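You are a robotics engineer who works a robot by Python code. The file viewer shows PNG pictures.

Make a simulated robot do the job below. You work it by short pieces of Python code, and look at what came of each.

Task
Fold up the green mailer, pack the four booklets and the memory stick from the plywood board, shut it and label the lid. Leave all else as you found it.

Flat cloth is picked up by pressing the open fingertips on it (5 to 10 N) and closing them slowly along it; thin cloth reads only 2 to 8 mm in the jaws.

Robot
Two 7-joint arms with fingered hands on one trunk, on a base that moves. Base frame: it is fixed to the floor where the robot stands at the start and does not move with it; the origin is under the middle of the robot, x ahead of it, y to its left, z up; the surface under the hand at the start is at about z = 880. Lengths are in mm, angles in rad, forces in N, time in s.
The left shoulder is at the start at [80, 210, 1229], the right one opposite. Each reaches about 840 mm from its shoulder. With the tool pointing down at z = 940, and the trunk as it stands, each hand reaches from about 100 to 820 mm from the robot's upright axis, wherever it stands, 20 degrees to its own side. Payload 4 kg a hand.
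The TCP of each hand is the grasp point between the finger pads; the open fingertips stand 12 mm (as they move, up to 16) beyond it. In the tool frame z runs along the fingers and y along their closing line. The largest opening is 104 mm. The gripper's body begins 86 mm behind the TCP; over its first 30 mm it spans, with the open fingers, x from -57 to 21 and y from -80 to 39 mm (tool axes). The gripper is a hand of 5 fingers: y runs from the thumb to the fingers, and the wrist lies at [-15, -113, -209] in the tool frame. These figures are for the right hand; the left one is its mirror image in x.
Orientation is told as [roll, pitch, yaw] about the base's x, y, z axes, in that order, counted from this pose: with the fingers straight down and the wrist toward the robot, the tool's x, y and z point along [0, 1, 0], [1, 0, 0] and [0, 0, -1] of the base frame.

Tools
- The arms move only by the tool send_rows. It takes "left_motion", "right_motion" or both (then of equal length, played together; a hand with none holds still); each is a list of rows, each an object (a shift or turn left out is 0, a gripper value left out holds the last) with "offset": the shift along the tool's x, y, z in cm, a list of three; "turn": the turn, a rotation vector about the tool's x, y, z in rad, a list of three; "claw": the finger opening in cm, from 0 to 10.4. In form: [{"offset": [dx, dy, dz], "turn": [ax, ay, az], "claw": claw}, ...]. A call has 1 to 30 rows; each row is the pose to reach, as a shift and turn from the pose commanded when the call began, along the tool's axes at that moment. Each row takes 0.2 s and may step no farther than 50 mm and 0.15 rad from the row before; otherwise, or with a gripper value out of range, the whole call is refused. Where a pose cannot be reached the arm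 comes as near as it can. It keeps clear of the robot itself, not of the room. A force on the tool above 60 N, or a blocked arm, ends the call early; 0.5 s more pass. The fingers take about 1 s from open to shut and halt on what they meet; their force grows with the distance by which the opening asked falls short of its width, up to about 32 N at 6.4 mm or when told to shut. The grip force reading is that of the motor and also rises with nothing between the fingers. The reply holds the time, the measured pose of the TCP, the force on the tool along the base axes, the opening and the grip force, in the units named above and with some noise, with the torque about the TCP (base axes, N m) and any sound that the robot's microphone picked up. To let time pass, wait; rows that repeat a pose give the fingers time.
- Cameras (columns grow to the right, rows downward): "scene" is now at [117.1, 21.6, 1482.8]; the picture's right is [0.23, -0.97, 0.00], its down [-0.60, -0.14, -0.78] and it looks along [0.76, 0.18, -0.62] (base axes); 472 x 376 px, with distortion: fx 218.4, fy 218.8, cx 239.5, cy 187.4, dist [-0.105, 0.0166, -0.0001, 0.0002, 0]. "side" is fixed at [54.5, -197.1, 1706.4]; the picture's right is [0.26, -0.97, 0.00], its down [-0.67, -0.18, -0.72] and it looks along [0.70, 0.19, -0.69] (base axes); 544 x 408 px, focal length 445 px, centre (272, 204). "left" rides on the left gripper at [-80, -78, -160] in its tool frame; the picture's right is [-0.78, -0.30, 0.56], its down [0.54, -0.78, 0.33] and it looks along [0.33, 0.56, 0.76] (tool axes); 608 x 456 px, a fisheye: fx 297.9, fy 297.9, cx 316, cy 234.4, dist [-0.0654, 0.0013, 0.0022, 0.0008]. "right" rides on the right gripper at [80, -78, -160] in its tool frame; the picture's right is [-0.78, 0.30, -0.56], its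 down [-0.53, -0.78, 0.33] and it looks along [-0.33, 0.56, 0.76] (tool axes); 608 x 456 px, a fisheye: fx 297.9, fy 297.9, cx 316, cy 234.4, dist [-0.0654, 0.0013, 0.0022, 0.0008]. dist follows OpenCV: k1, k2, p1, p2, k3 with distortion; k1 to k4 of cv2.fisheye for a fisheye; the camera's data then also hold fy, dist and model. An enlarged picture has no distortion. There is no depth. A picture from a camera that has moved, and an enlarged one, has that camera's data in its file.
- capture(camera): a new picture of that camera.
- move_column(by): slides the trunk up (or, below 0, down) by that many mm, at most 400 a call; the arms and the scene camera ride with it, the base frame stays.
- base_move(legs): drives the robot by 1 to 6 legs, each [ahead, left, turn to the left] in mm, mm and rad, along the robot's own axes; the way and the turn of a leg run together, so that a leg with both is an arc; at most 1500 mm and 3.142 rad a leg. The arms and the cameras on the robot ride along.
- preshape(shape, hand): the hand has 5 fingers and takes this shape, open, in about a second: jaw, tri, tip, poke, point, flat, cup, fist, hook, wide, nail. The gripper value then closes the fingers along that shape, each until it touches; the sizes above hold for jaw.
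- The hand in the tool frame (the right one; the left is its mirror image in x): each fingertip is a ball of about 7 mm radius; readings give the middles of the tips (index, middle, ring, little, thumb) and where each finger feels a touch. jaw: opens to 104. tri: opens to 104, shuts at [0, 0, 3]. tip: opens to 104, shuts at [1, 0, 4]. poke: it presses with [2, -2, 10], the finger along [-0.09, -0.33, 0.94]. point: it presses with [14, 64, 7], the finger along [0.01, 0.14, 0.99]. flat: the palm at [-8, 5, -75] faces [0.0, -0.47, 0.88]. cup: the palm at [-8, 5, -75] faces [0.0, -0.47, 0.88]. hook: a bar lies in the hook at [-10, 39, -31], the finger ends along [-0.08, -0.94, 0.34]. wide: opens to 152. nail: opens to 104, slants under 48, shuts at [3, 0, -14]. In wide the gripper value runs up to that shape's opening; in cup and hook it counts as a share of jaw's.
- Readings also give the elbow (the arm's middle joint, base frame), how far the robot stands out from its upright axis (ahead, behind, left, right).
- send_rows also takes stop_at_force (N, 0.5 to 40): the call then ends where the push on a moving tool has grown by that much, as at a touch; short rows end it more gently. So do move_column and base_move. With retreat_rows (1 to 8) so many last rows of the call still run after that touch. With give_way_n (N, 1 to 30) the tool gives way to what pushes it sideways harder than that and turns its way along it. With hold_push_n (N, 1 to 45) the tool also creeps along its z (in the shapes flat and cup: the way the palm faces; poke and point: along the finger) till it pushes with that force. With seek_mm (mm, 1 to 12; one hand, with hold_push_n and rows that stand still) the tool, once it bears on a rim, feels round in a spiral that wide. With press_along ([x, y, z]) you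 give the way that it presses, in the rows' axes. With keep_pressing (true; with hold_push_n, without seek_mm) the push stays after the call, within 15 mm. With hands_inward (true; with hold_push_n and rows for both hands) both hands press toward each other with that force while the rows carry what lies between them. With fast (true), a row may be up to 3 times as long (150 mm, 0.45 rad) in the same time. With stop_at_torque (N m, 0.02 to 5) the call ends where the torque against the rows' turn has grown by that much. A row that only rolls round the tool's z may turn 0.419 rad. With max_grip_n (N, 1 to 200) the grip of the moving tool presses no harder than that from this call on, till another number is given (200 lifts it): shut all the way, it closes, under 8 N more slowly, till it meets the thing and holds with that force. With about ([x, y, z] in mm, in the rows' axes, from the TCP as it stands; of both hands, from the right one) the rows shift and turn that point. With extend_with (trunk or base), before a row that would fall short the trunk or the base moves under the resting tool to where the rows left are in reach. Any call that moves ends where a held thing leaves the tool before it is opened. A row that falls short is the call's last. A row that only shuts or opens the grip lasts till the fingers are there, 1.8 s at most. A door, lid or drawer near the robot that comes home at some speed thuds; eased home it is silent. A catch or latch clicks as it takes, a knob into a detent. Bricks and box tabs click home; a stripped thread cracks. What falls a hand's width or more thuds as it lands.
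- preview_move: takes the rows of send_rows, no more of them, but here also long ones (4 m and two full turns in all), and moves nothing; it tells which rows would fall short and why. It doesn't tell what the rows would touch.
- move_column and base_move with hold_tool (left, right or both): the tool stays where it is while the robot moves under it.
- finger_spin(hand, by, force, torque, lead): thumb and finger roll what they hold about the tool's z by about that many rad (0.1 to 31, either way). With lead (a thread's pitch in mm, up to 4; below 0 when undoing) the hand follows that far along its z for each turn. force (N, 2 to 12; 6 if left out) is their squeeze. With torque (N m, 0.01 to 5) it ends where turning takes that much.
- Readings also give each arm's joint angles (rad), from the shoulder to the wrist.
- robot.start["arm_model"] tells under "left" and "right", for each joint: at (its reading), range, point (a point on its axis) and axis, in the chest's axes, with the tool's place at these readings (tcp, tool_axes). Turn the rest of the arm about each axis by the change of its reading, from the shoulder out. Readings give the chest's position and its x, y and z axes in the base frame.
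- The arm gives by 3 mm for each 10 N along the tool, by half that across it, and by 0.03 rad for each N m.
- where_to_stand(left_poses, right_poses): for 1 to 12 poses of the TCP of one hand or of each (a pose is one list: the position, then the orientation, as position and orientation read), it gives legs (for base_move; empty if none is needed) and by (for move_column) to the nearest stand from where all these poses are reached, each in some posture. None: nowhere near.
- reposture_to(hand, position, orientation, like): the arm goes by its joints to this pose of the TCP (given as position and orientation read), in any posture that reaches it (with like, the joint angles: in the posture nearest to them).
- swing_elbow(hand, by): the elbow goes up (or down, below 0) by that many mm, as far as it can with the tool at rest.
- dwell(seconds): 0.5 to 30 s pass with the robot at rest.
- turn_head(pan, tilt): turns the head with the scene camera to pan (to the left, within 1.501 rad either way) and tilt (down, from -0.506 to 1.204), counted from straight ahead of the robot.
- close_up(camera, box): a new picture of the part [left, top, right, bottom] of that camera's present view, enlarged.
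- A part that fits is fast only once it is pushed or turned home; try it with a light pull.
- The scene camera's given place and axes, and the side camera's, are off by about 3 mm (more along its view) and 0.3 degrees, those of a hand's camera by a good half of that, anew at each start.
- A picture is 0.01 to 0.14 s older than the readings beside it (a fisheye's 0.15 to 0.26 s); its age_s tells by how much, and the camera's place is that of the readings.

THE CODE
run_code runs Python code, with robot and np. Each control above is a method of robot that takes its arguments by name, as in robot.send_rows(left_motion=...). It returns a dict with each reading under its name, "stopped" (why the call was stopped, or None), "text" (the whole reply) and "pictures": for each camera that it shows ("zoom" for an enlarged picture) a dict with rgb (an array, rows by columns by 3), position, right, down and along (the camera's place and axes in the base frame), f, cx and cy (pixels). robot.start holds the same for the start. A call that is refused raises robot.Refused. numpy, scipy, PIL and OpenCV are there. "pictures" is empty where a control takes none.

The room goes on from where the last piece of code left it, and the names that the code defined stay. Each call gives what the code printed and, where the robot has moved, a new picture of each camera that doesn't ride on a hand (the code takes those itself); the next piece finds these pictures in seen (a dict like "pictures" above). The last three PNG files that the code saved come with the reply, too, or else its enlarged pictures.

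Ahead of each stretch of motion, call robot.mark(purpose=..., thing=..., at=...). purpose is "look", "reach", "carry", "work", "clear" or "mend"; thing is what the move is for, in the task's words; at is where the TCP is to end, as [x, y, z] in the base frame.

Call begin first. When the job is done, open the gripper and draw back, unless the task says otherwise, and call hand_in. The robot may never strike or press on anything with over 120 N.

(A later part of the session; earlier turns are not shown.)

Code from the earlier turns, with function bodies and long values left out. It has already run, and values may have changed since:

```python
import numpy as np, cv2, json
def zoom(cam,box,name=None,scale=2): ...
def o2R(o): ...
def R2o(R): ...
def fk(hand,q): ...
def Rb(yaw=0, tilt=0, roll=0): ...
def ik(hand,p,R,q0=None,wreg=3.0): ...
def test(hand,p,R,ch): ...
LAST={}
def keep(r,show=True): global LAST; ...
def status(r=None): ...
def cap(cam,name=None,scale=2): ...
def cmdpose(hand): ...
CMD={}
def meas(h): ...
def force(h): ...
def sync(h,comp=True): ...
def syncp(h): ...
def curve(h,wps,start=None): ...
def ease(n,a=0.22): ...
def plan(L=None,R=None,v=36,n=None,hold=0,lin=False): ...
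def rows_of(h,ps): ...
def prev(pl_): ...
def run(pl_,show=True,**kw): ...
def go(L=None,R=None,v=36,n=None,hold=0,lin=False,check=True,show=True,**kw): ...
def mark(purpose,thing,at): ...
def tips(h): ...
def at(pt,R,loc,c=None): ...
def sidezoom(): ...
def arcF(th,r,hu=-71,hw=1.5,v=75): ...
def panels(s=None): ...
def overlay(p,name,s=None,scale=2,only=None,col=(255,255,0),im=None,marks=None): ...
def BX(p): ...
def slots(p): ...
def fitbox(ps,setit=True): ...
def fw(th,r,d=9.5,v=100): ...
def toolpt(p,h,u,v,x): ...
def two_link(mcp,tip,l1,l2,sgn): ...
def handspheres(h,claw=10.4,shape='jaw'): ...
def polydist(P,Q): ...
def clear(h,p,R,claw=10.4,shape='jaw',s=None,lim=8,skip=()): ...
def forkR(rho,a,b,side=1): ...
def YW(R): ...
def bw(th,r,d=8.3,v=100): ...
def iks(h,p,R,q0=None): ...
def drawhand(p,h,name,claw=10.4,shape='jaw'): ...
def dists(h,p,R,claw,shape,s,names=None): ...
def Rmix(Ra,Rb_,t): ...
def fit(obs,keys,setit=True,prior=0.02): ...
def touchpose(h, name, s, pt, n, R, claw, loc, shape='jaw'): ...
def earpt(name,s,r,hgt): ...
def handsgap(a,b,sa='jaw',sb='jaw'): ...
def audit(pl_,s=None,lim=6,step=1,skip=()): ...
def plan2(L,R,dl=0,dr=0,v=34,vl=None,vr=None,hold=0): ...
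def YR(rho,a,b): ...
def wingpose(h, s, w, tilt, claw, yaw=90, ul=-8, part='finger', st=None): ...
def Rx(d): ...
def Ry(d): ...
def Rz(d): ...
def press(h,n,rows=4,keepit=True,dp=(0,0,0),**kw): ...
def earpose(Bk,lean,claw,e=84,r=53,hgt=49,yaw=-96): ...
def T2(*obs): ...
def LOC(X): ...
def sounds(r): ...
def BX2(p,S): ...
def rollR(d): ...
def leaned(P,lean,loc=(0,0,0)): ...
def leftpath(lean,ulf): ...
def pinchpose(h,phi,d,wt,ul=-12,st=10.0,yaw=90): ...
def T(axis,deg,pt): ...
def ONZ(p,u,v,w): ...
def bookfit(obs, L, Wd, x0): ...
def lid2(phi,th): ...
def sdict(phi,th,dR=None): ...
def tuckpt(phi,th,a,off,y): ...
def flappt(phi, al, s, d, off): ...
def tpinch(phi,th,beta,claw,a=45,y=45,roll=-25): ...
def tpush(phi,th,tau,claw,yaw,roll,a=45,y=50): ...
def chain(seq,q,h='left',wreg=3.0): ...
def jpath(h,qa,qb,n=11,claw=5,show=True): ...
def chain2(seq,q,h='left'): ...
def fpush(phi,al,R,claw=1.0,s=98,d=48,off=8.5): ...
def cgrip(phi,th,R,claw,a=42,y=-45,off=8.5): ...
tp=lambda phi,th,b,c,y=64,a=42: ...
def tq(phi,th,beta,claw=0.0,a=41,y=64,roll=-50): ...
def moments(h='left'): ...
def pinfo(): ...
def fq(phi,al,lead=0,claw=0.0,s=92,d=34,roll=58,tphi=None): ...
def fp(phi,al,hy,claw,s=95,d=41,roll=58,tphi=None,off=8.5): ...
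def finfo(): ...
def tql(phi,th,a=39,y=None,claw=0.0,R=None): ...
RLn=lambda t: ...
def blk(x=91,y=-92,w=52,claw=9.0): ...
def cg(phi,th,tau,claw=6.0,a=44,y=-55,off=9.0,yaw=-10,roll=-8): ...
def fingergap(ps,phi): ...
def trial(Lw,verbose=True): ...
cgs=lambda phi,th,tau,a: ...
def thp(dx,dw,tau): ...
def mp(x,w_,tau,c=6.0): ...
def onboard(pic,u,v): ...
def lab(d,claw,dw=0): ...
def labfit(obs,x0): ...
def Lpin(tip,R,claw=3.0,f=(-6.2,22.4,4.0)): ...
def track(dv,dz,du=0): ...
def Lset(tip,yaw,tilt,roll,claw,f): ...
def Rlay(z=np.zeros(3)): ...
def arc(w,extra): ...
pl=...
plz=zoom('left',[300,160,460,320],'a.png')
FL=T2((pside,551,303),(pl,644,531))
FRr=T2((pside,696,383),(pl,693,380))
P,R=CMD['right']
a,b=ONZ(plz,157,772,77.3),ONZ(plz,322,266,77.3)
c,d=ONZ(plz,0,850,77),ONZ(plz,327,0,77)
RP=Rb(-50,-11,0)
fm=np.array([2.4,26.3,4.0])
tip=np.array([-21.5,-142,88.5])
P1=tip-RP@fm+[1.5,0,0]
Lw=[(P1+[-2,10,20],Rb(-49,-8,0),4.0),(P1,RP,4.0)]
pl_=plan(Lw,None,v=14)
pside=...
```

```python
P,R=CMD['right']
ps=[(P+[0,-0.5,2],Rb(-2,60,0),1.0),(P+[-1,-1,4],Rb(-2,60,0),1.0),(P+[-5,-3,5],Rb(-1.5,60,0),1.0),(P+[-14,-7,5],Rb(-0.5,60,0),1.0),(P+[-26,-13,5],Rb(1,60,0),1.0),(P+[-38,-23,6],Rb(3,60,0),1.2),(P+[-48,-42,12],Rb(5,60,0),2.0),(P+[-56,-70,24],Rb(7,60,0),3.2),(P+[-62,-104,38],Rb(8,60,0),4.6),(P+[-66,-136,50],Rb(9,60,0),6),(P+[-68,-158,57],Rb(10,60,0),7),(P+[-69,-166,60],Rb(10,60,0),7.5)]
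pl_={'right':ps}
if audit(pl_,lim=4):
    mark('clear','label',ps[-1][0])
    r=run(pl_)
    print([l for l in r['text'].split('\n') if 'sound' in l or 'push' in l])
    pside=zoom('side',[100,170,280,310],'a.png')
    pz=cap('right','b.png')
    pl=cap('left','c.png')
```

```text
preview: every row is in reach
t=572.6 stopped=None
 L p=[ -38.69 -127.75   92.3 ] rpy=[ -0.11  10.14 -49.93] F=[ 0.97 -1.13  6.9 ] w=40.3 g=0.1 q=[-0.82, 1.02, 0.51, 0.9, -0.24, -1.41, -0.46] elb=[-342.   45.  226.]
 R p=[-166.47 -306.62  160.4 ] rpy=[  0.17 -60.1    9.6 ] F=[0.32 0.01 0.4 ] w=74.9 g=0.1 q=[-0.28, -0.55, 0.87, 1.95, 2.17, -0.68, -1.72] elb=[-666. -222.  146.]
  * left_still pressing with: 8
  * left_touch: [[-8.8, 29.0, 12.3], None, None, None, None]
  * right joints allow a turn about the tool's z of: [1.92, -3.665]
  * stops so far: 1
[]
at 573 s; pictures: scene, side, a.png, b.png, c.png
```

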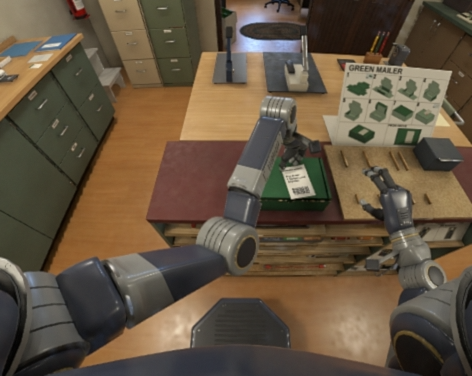

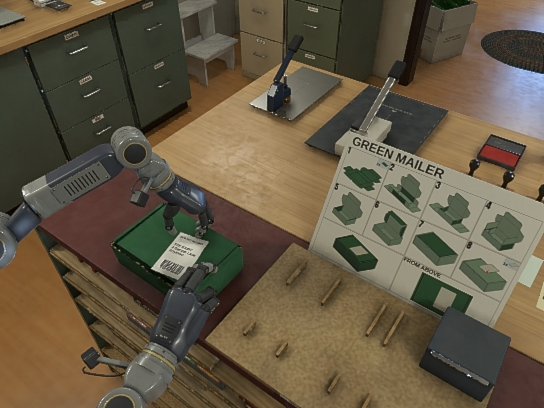

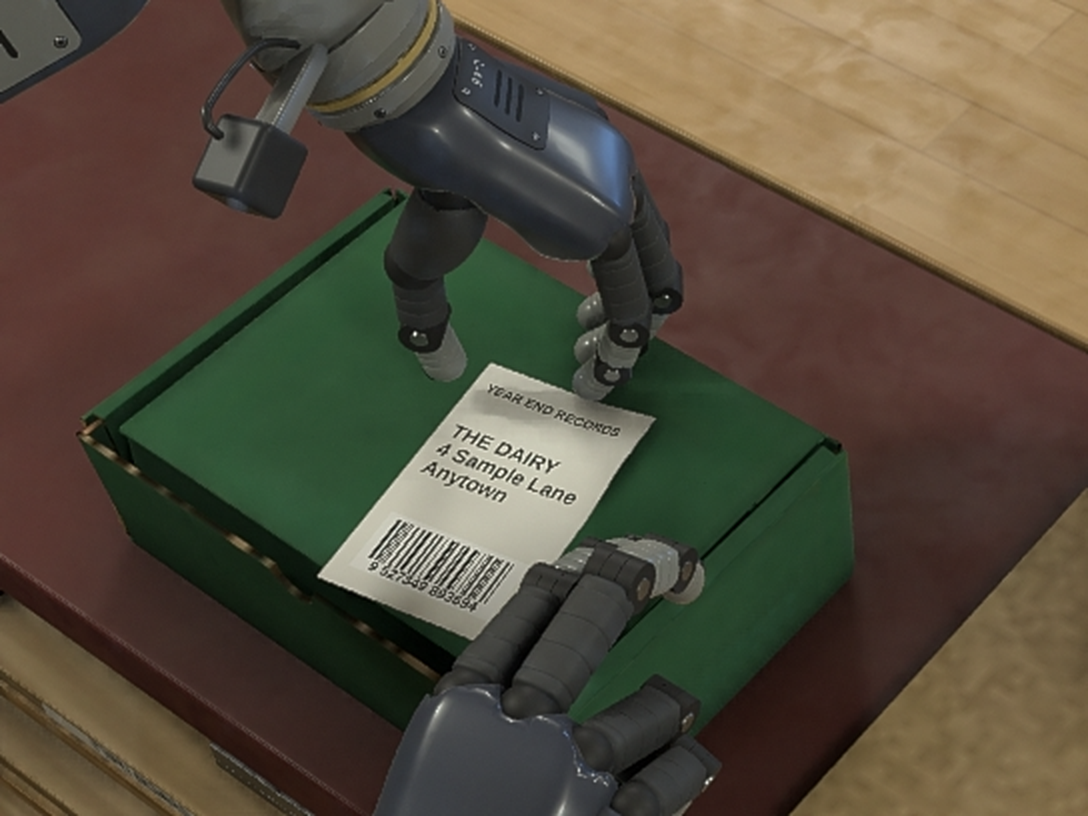

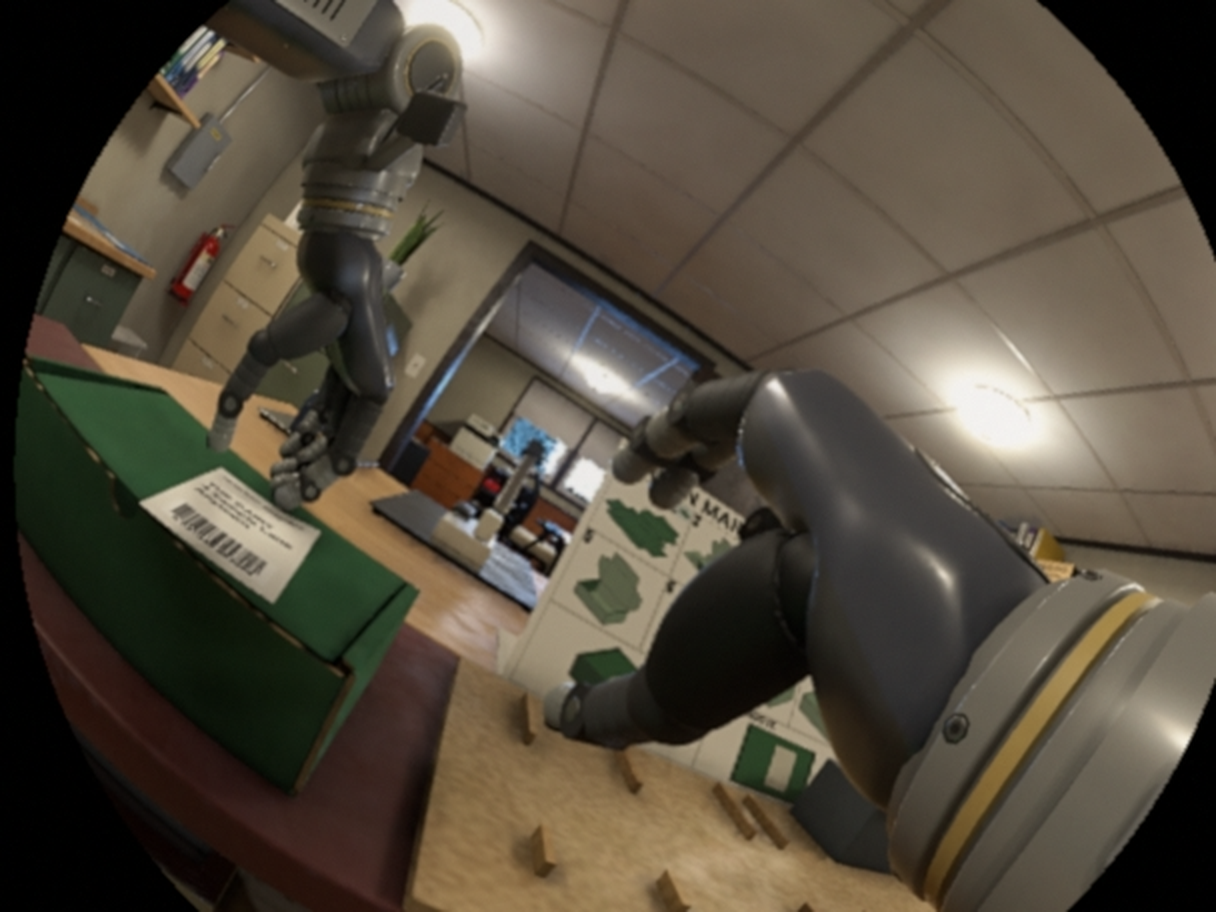

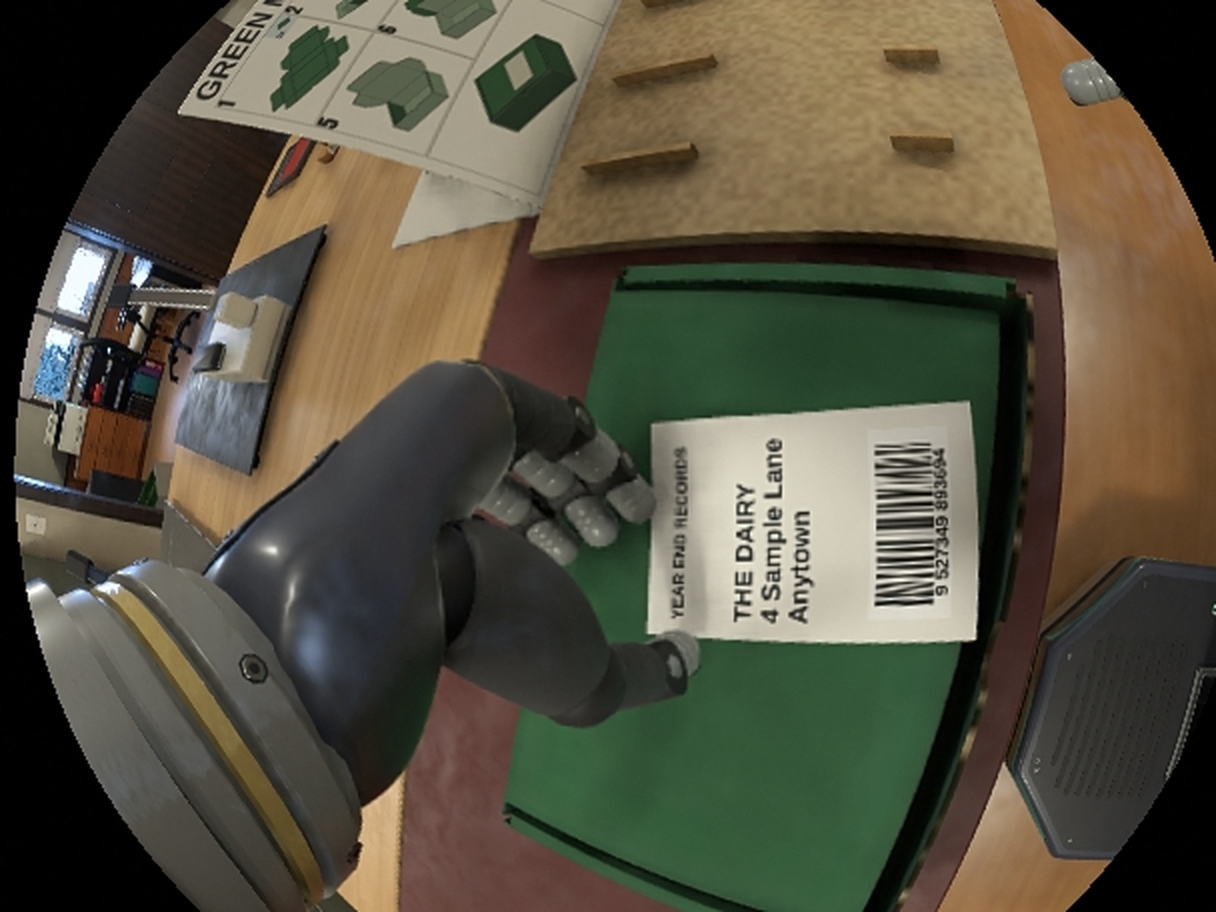

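```python
plz=zoom('left',[300,170,520,350],'a.png')
pz=zoom('right',[40,205,190,325],'b.png')
pscene=zoom('scene',[245,135,345,220],'c.png')
print(r['text'])
```

```text
time_s: 572.6
left_position: [665.1, 162.6, 972.3]
left_orientation: [-0.002, 0.177, -1.238]
left_wrist_force: [0.5, -1.4, 6.9]
left_still pressing with: 8
left_moment: [-0.22, 0.0, -0.03]
left_width: 40.3
left_gripper_force: 0.1
left_shape: jaw
left_fingertips: [[-6.5, 26.4, 3.1], [11.2, 26.6, 3.8], [26.7, 26.8, 0.7], [41.9, 29.0, -11.9], [-0.4, -27.1, 3.3]]
left_touch: [[-8.8, 29.0, 12.3], -, -, -, -]
left_joint angles: [-0.819, 1.021, 0.513, 0.897, -0.239, -1.408, -0.456]
left_elbow: [444.0, 432.6, 1105.8]
right_position: [481.7, 41.4, 1040.4]
right_orientation: [0.003, -1.049, -0.199]
right_wrist_force: [0.3, -0.1, 0.4]
right_moment: [0.01, -0.01, -0.01]
right_width: 74.9
right_gripper_force: 0.1
right_shape: tri
right_fingertips: [[9.1, 45.0, 3.4], [-9.1, 43.9, 3.5], [-24.6, -6.6, -56.2], [-36.0, -7.9, -61.9], [0.0, -44.6, 3.3]]
right_joint angles: [-0.284, -0.545, 0.874, 1.946, 2.169, -0.684, -1.716]
right_elbow: [46.3, 299.7, 1026.0]
right joints allow a turn about the tool's z of: [1.92, -3.665]
trunk travel left (down, up): [-652.0, 188.0]
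robot x, y, heading: [207.9, 495.8, -0.36]
stands out: [618.0, 270.0, 300.0, 430.0]
chest position: [209.8, 494.5, 1277.0]
chest axes: [[0.9358, -0.3526, -0.001], [0.3526, 0.9358, 0.0013], [0.0005, -0.0016, 1.0]]
head pan, tilt: [0.002, 0.979]
stops so far: 1
at 573 s; pictures: a.png, b.png, c.png
```

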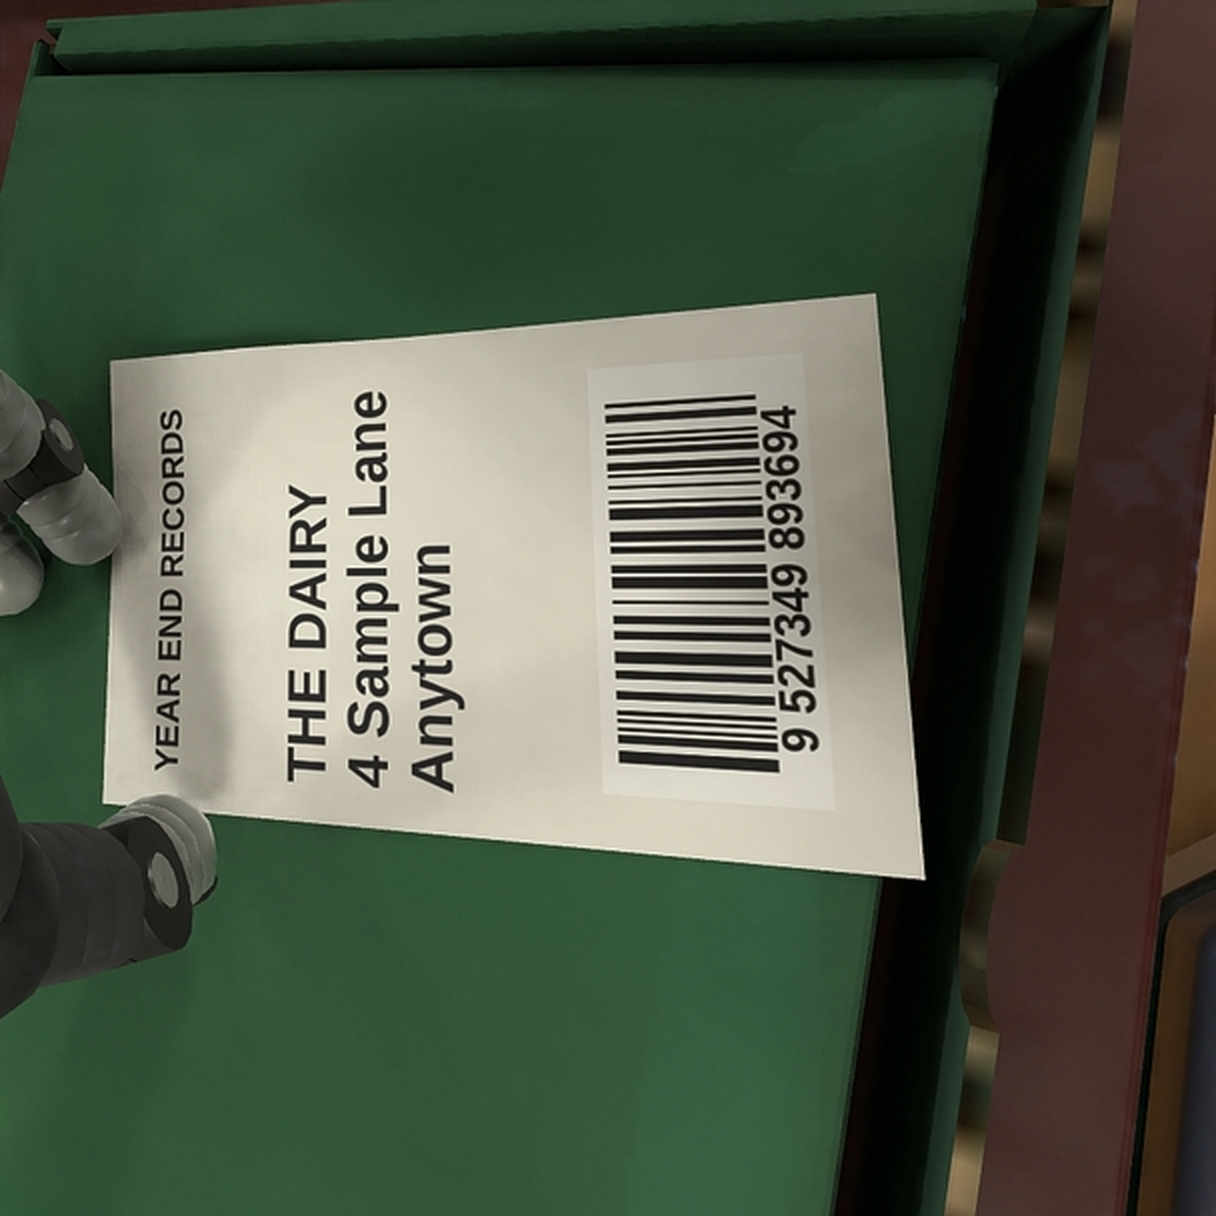

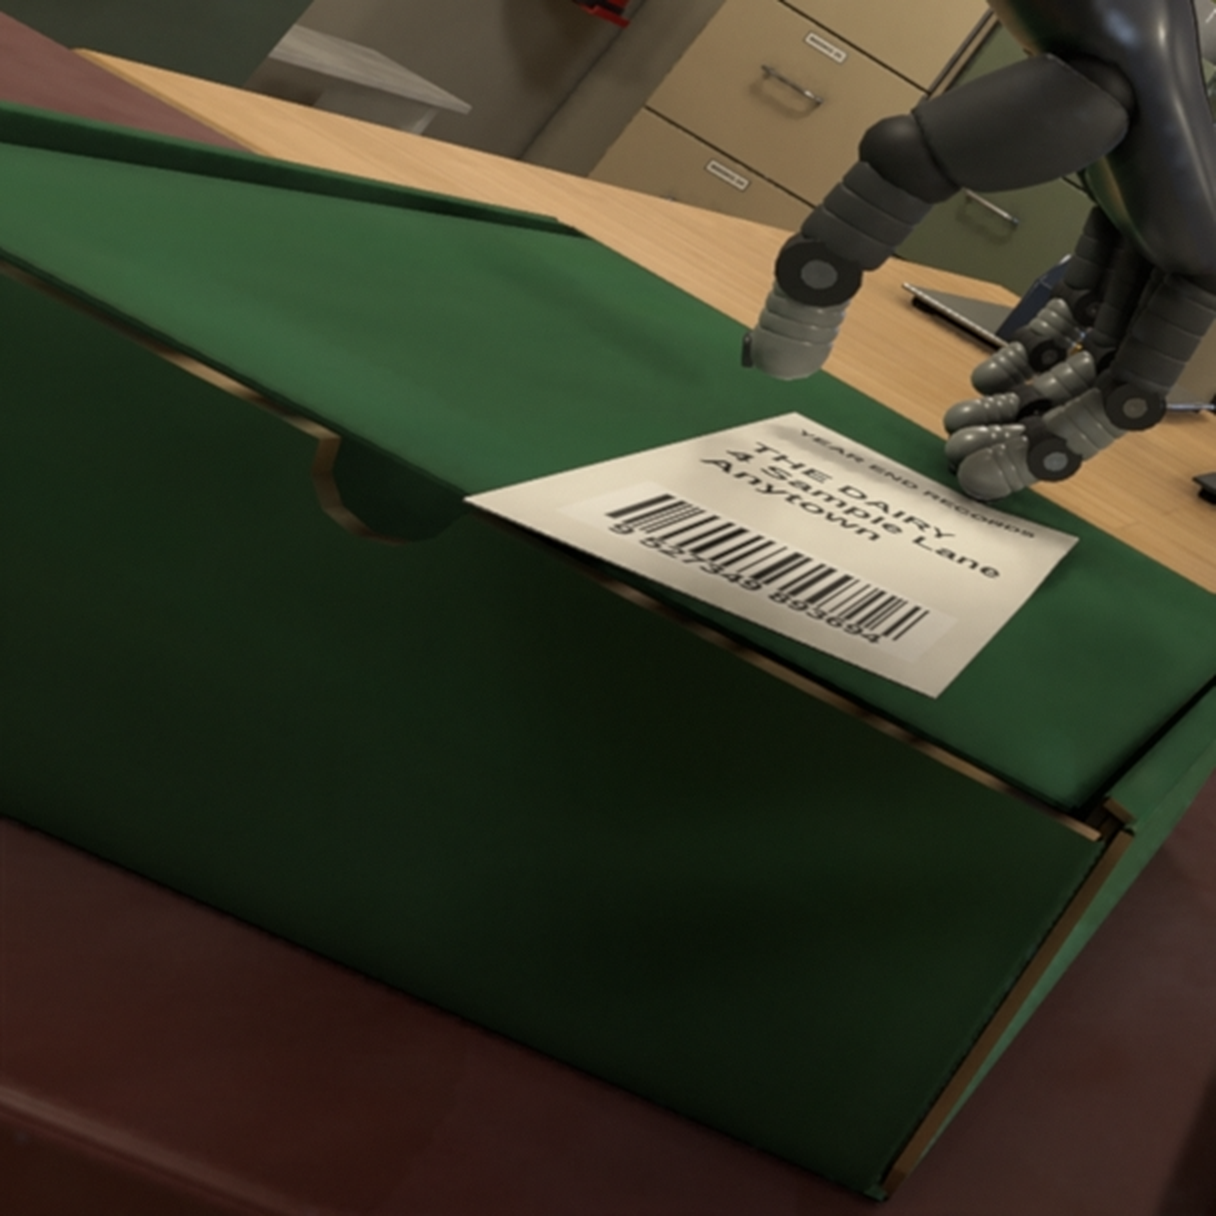

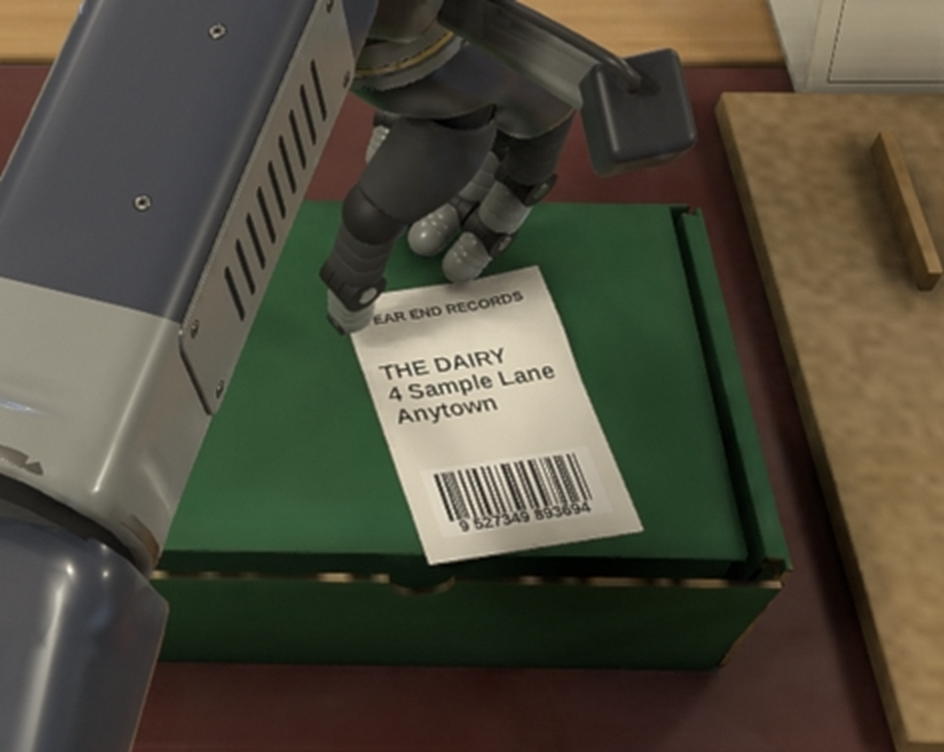

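```python
NL=T2((plz,924,880),(pz,463,498)); NR=T2((plz,876,294),(pz,937,697)); FRr=T2((plz,110,361),(pz,1078,538)); FL=T2((plz,104,803),(pz,796,412))
for n,X in (('NL',NL),('NR',NR),('FR',FRr),('FL',FL)): print(n,X)
print('side',[ONZ(pside,u,v,w).round(1) for u,v,w in ((318,576,75),(655,417,77),(491,363,77))])
print('tri3',T2((plz,924,880),(pz,463,498),(pside,318,576)),T2((plz,110,361),(pz,1078,538),(pside,655,417)),T2((plz,104,803),(pz,796,412),(pside,491,363)))
print('lid FR',T2((plz,997,62),(pz,1075,806)),'wall top FR',T2((plz,1135,5),(pz,1098,838)))
p,R=meas('left')
for t in r['left_fingertips']: print((p+R@np.array(t)).round(1))
print('touch',p+R@np.array([-8.8,29.0,12.3]))
overlay(pside,'a.png',only=('lid','F'))
```

```text
NL (array([-148.05, -127.26,   71.46]), [0.6, 0.6])
NR (array([-134.19, -202.07,   72.13]), [0.3, 0.3])
FR (array([ -22.66, -181.  ,   78.85]), [0.5, 0.5])
FL (array([ -36.58, -106.97,   75.04]), [0.4, 0.4])
side [array([-153.4, -129.9,   75. ]), array([ -25., -179.,   77.]), array([ -41.6, -108.1,   77. ])]
tri3 (array([-149.5 , -127.23,   71.22]), [1.8, 0.8, 2.2]) (array([ -24.87, -180.87,   79.63]), [1.8, 0.4, 1.6]) (array([ -38.85, -107.32,   75.86]), [1.9, 0.3, 1.9])
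lid FR (array([-144.08, -235.57,   70.91]), [0.2, 0.2]) wall top FR (array([-157.14, -242.39,   73.72]), [0.8, 0.8])
[ -27.3 -151.4   84.6]
[ -13.7 -140.1   83.9]
[  -1.4 -130.7   86.8]
[  13.1 -124.2   98.8]
[ -56.5 -107.2   93.8]
touch [ -28.46 -153.62   75.1 ]
at 573 s; pictures: a.png
```

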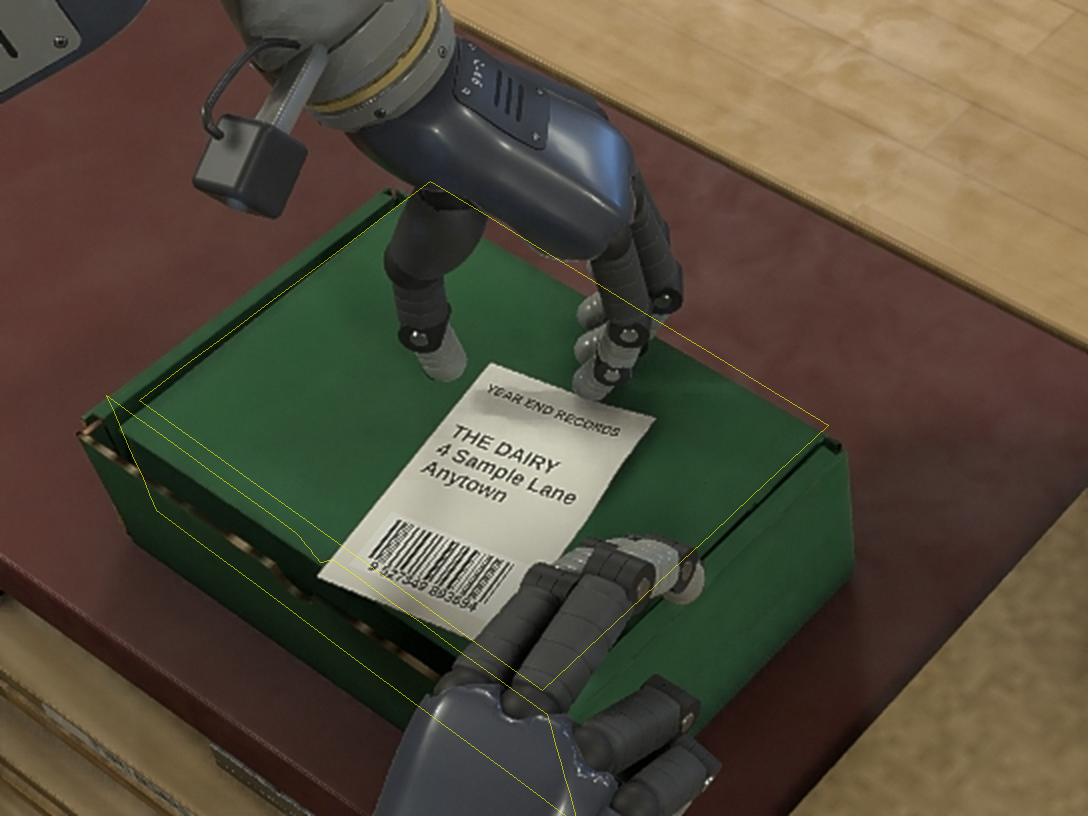

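```python
syncp('left'); P,R=CMD['left']; print(P,meas('left')[0])
RD=Rb(-68,0,0)
cen=np.array([-47.5,-146,100])
Lw=[(np.array([-38.5,-127,104]),Rb(-52,-9,0),4.0),(cen+[0,0,3],RD,3.6)]
pl_=plan(Lw,None,v=10); print(len(pl_['left']))
if audit(pl_,lim=0):
    mark('mend','label',Lw[-1][0])
    r=run(pl_)
    pside=zoom('side',[100,170,280,310],'a.png')
    pz=zoom('right',[40,205,190,325],'b.png')
    plz=zoom('left',[260,170,480,350],'c.png')
```

```text
[ -38.44 -123.88   87.37] [ -38.69 -127.75   92.3 ]
14
0 gap 141 L[ -38. -124.   91.]: mT:lid=-1 m3:lid=-0
preview: every row is in reach
t=575.8 stopped=None
 L p=[ -48.19 -147.36  103.5 ] rpy=[ -0.06  -0.06 -68.09] F=[0.19 0.07 0.1 ] w=36.7 g=0.0 q=[-0.81, 0.97, 0.54, 0.99, 0.02, -1.41, -0.82] elb=[-348.   51.  211.]
 R p=[-166.14 -306.39  160.3 ] rpy=[  0.17 -60.1    9.66] F=[-0.88  0.63 -0.6 ] w=74.9 g=0.0 q=[-0.28, -0.55, 0.87, 1.95, 2.17, -0.69, -1.72] elb=[-665. -221.  144.]
  * left joints allow a turn about the tool's z of: [0.873, -2.094]
  * stops so far: 1
at 576 s; pictures: scene, side, a.png, b.png, c.png
```

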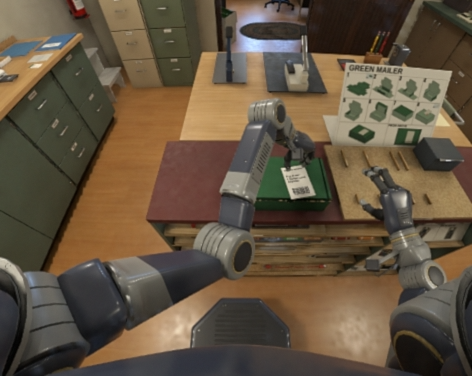

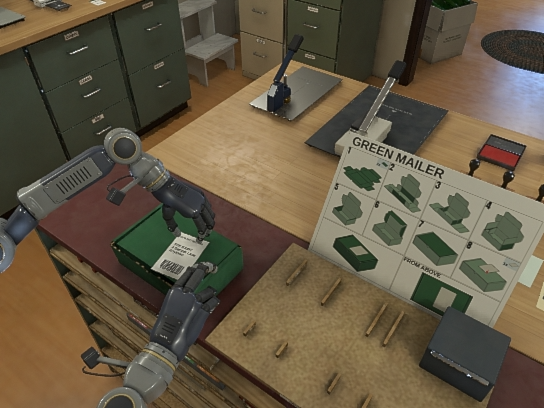

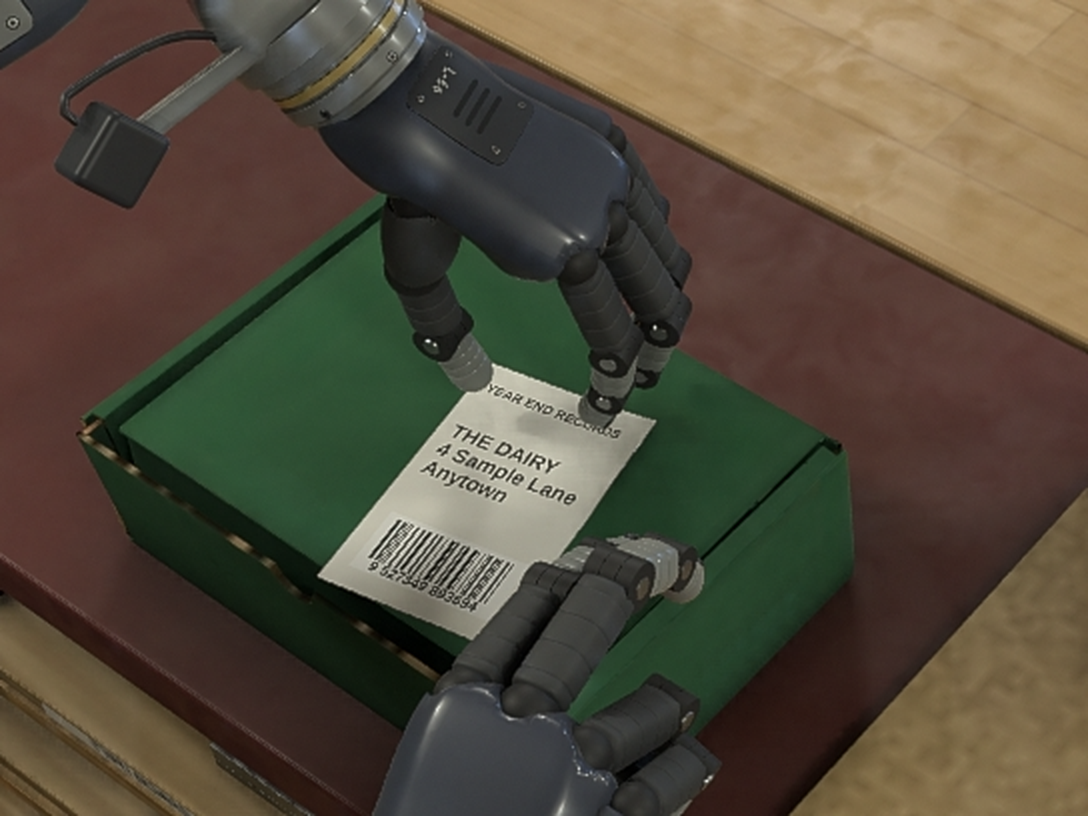

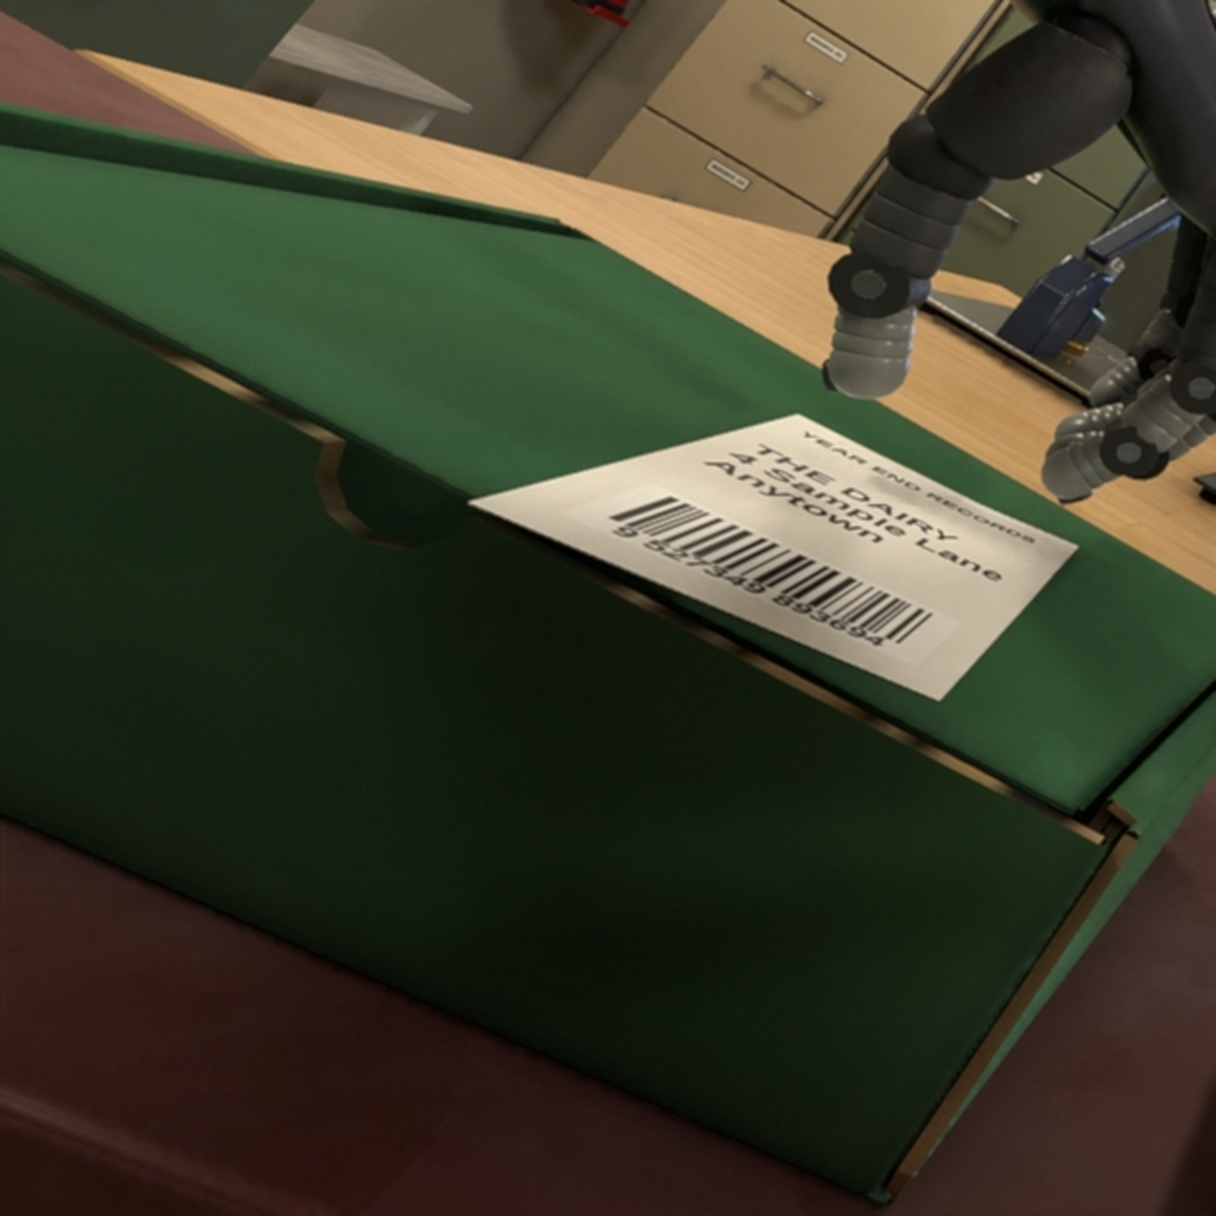

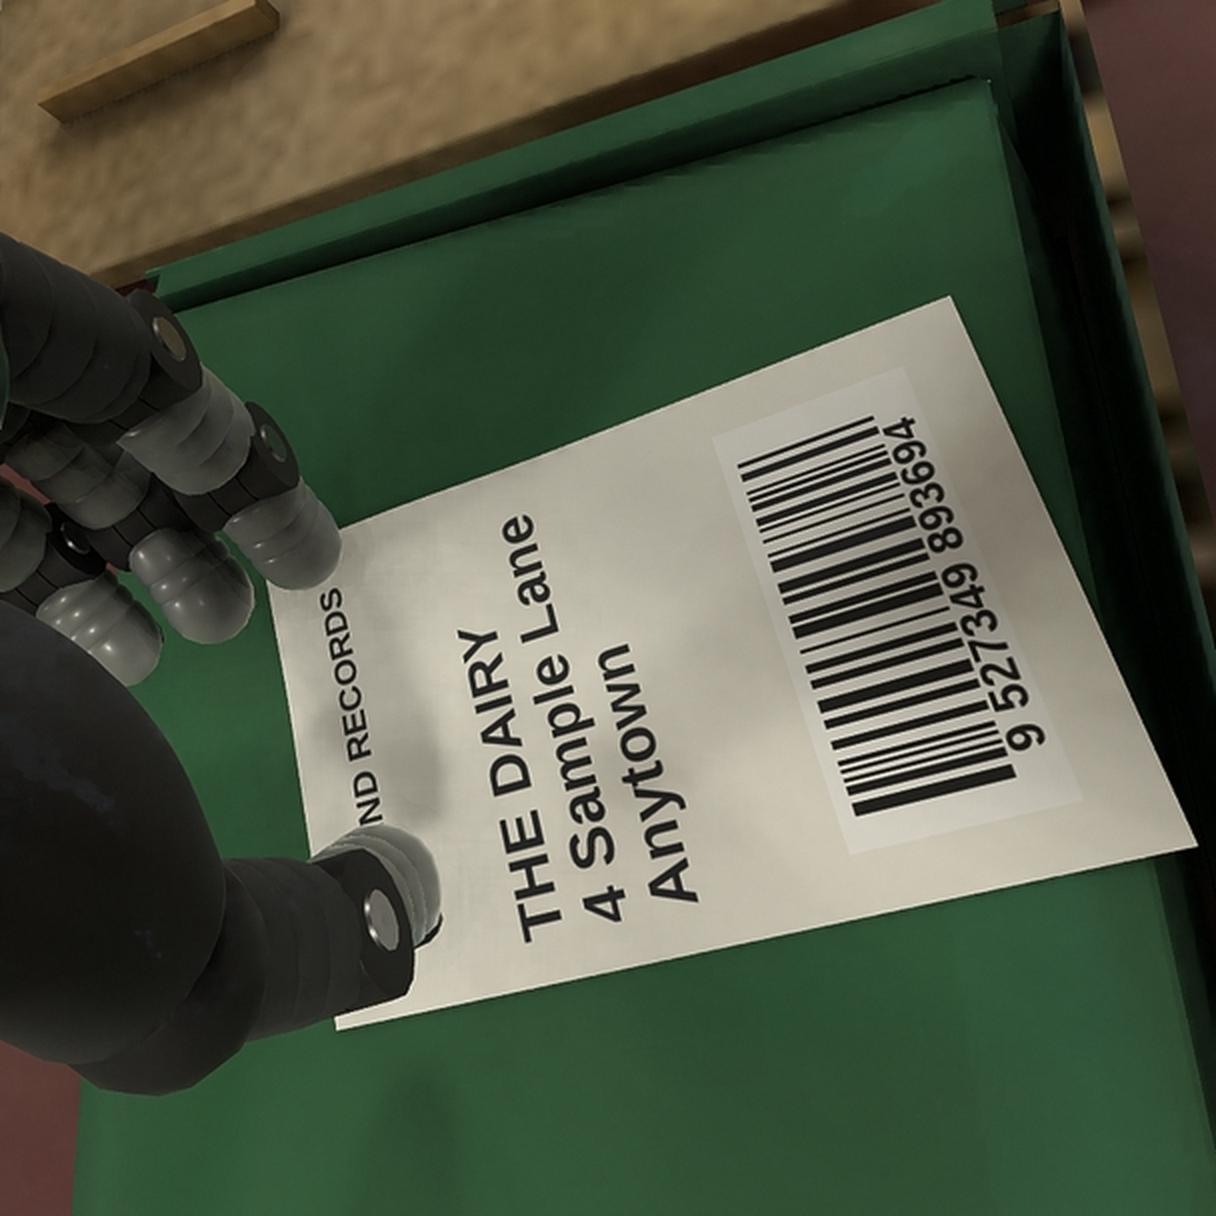

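```python
NL=T2((plz,1198,846),(pz,468,502)); NR=T2((plz,950,295),(pz,941,701)); FL=T2((plz,336,1030),(pz,798,414)); FRr=T2((pz,1078,546),(pside,657,420))
for n,X in (('NL',NL),('NR',NR),('FR',FRr),('FL',FL)): print(n,X)
lFR=T2((plz,990,81),(pz,1080,810)); print('lid FR',lFR)
wl=lFR[0][2]
a=ONZ(plz,990,81,wl); b=ONZ(plz,1157,862,wl); c=ONZ(plz,1216,1150,wl); print(a,b,c,'front edge yaw',np.degrees(np.arctan2(-(c-a)[0],(c-a)[1])))
d=ONZ(plz,185,308,wl+4); print(d,'right edge yaw',np.degrees(np.arctan2((d-a)[1],(d-a)[0])))
print('back edge',ONZ(plz,85,1060,wl+4),ONZ(plz,73,1216,wl+4))
print('side: lid FL,BR',ONZ(pside,120,429,74),ONZ(pside,825,435,77))
print('side label',[ONZ(pside,u,v,w).round(1) for u,v,w in ((318,576,74.5),(657,420,77))])
z1=zoom('side',[108,232,138,254.5],'a.png'); z2=zoom('side',[222,232,252,254.5],'b.png')
```

```text
NL (array([-149.03, -126.7 ,   71.19]), [1.1, 1.1])
NR (array([-135.61, -202.22,   71.79]), [0.8, 0.8])
FR (array([ -26.42, -181.9 ,   77.89]), [0.5, 0.5])
FL (array([ -36.  , -105.95,   74.16]), [0.6, 0.6])
lid FR (array([-146.2 , -235.63,   70.81]), [1.1, 1.1])
[-146.6  -234.37   70.81] [-145.28 -124.33   70.81] [-144.69  -94.66   70.81] front edge yaw -0.7838663083316213
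[  -1.7  -237.68   74.81] right edge yaw -1.3108552375446407
back edge [  11.75 -100.39   74.81] [ 12.14 -77.74  74.81]
side: lid FL,BR [-148.24  -14.64   74.  ] [   6.14 -237.73   77.  ]
side label [array([-153.2, -129.5,   74.5]), array([ -25.7, -180.7,   77. ])]
at 576 s; pictures: a.png, b.png
```

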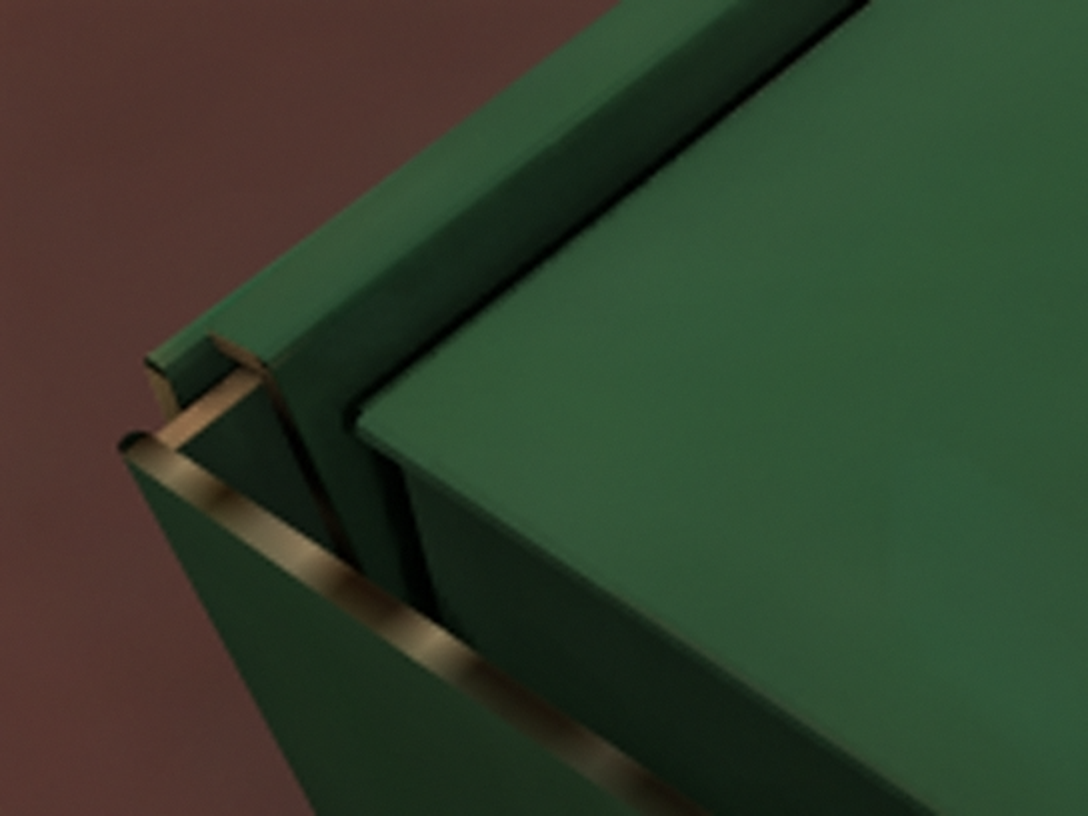

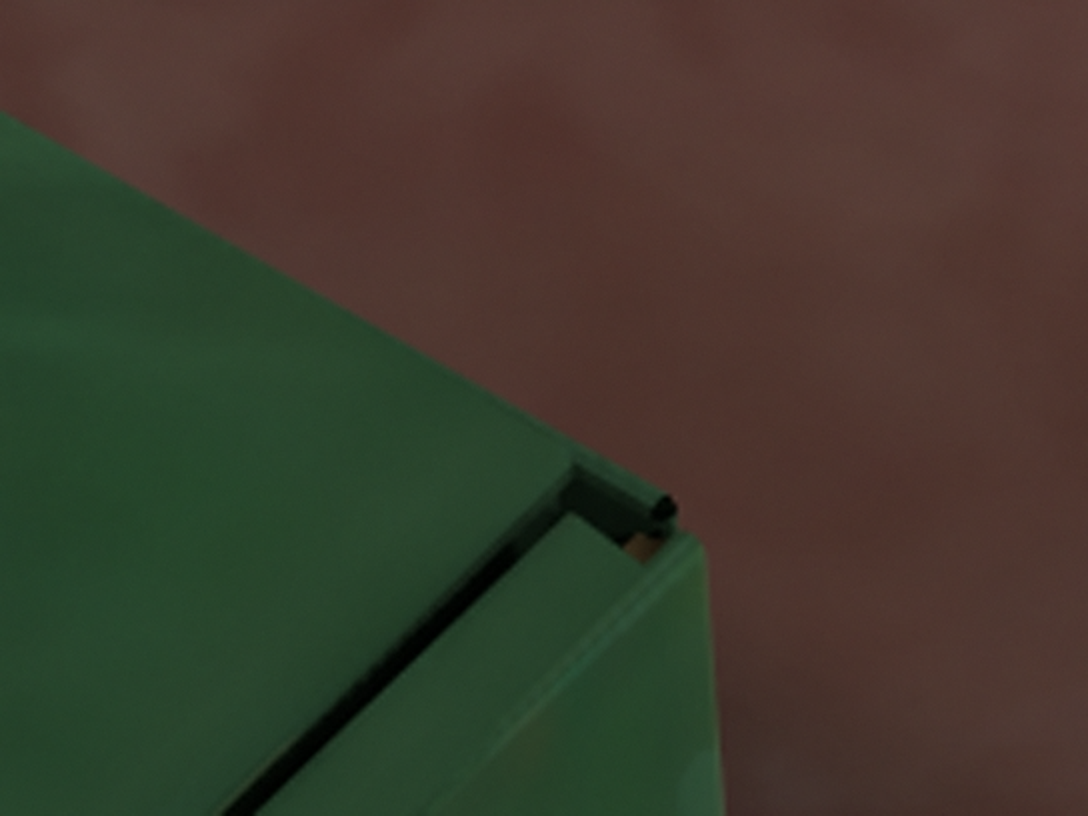

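```python
RD=Rb(-68,2,0)
P1=np.array([-52,-146.3,89.0])
mark('mend','label',P1-[0,0,2])
r=go([(P1,RD,3.6)],None,n=3)
r=press('left',2.5,rows=5)
p,R=meas('left')
for t in r['left_fingertips']: print((p+R@np.array(t)).round(1))
pz=zoom('right',[110,215,210,305],'a.png')
```

```text
preview: every row is in reach
t=576.7 stopped=None
 L p=[ -51.93 -147.4    89.5 ] rpy=[  0.11  -2.01 -67.98] F=[ 0.12 -0.6   0.1 ] w=36.7 g=0.0 q=[-0.83, 0.92, 0.56, 1.03, 0.05, -1.37, -0.84] elb=[-359.   55.  195.]
 R p=[-166.17 -306.29  160.4 ] rpy=[  0.17 -60.1    9.66] F=[0.5  0.09 0.5 ] w=74.9 g=0.1 q=[-0.28, -0.55, 0.87, 1.95, 2.17, -0.69, -1.72] elb=[-665. -221.  144.]
  * left joints allow a turn about the tool's z of: [0.873, -2.094]
  * stops so far: 1
t=577.9 stopped=None
 L p=[ -54.09 -147.91   87.4 ] rpy=[  0.11  -1.89 -68.09] F=[-0.42  0.8   4.  ] w=36.3 g=0.1 q=[-0.83, 0.91, 0.56, 1.02, 0.05, -1.36, -0.84] elb=[-357.   57.  201.]
 R p=[-166.43 -306.18  160.5 ] rpy=[  0.06 -60.1    9.66] F=[-0.52 -0.31 -0.3 ] w=74.9 g=0.1 q=[-0.28, -0.55, 0.87, 1.95, 2.17, -0.69, -1.72] elb=[-665. -221.  144.]
  * left_mean force: [-0.08, 0.16, 1.15]
  * left_still pressing with: 2.5
  * left_touch: [[-9.5, 25.0, 12.0], None, None, None, [-5.0, -30.0, 11.9]]
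  * right_mean force: [-0.19, -0.21, -0.01]
  * left joints allow a turn about the tool's z of: [0.873, -2.094]
  * stops so far: 1
[ -50.4 -173.7   84. ]
[ -33.7 -168.1   85.1]
[ -19.8 -161.5   88. ]
[  -4.6 -157.9  100.8]
[ -63.7 -124.1   82.9]
at 578 s; pictures: scene, side, a.png
```

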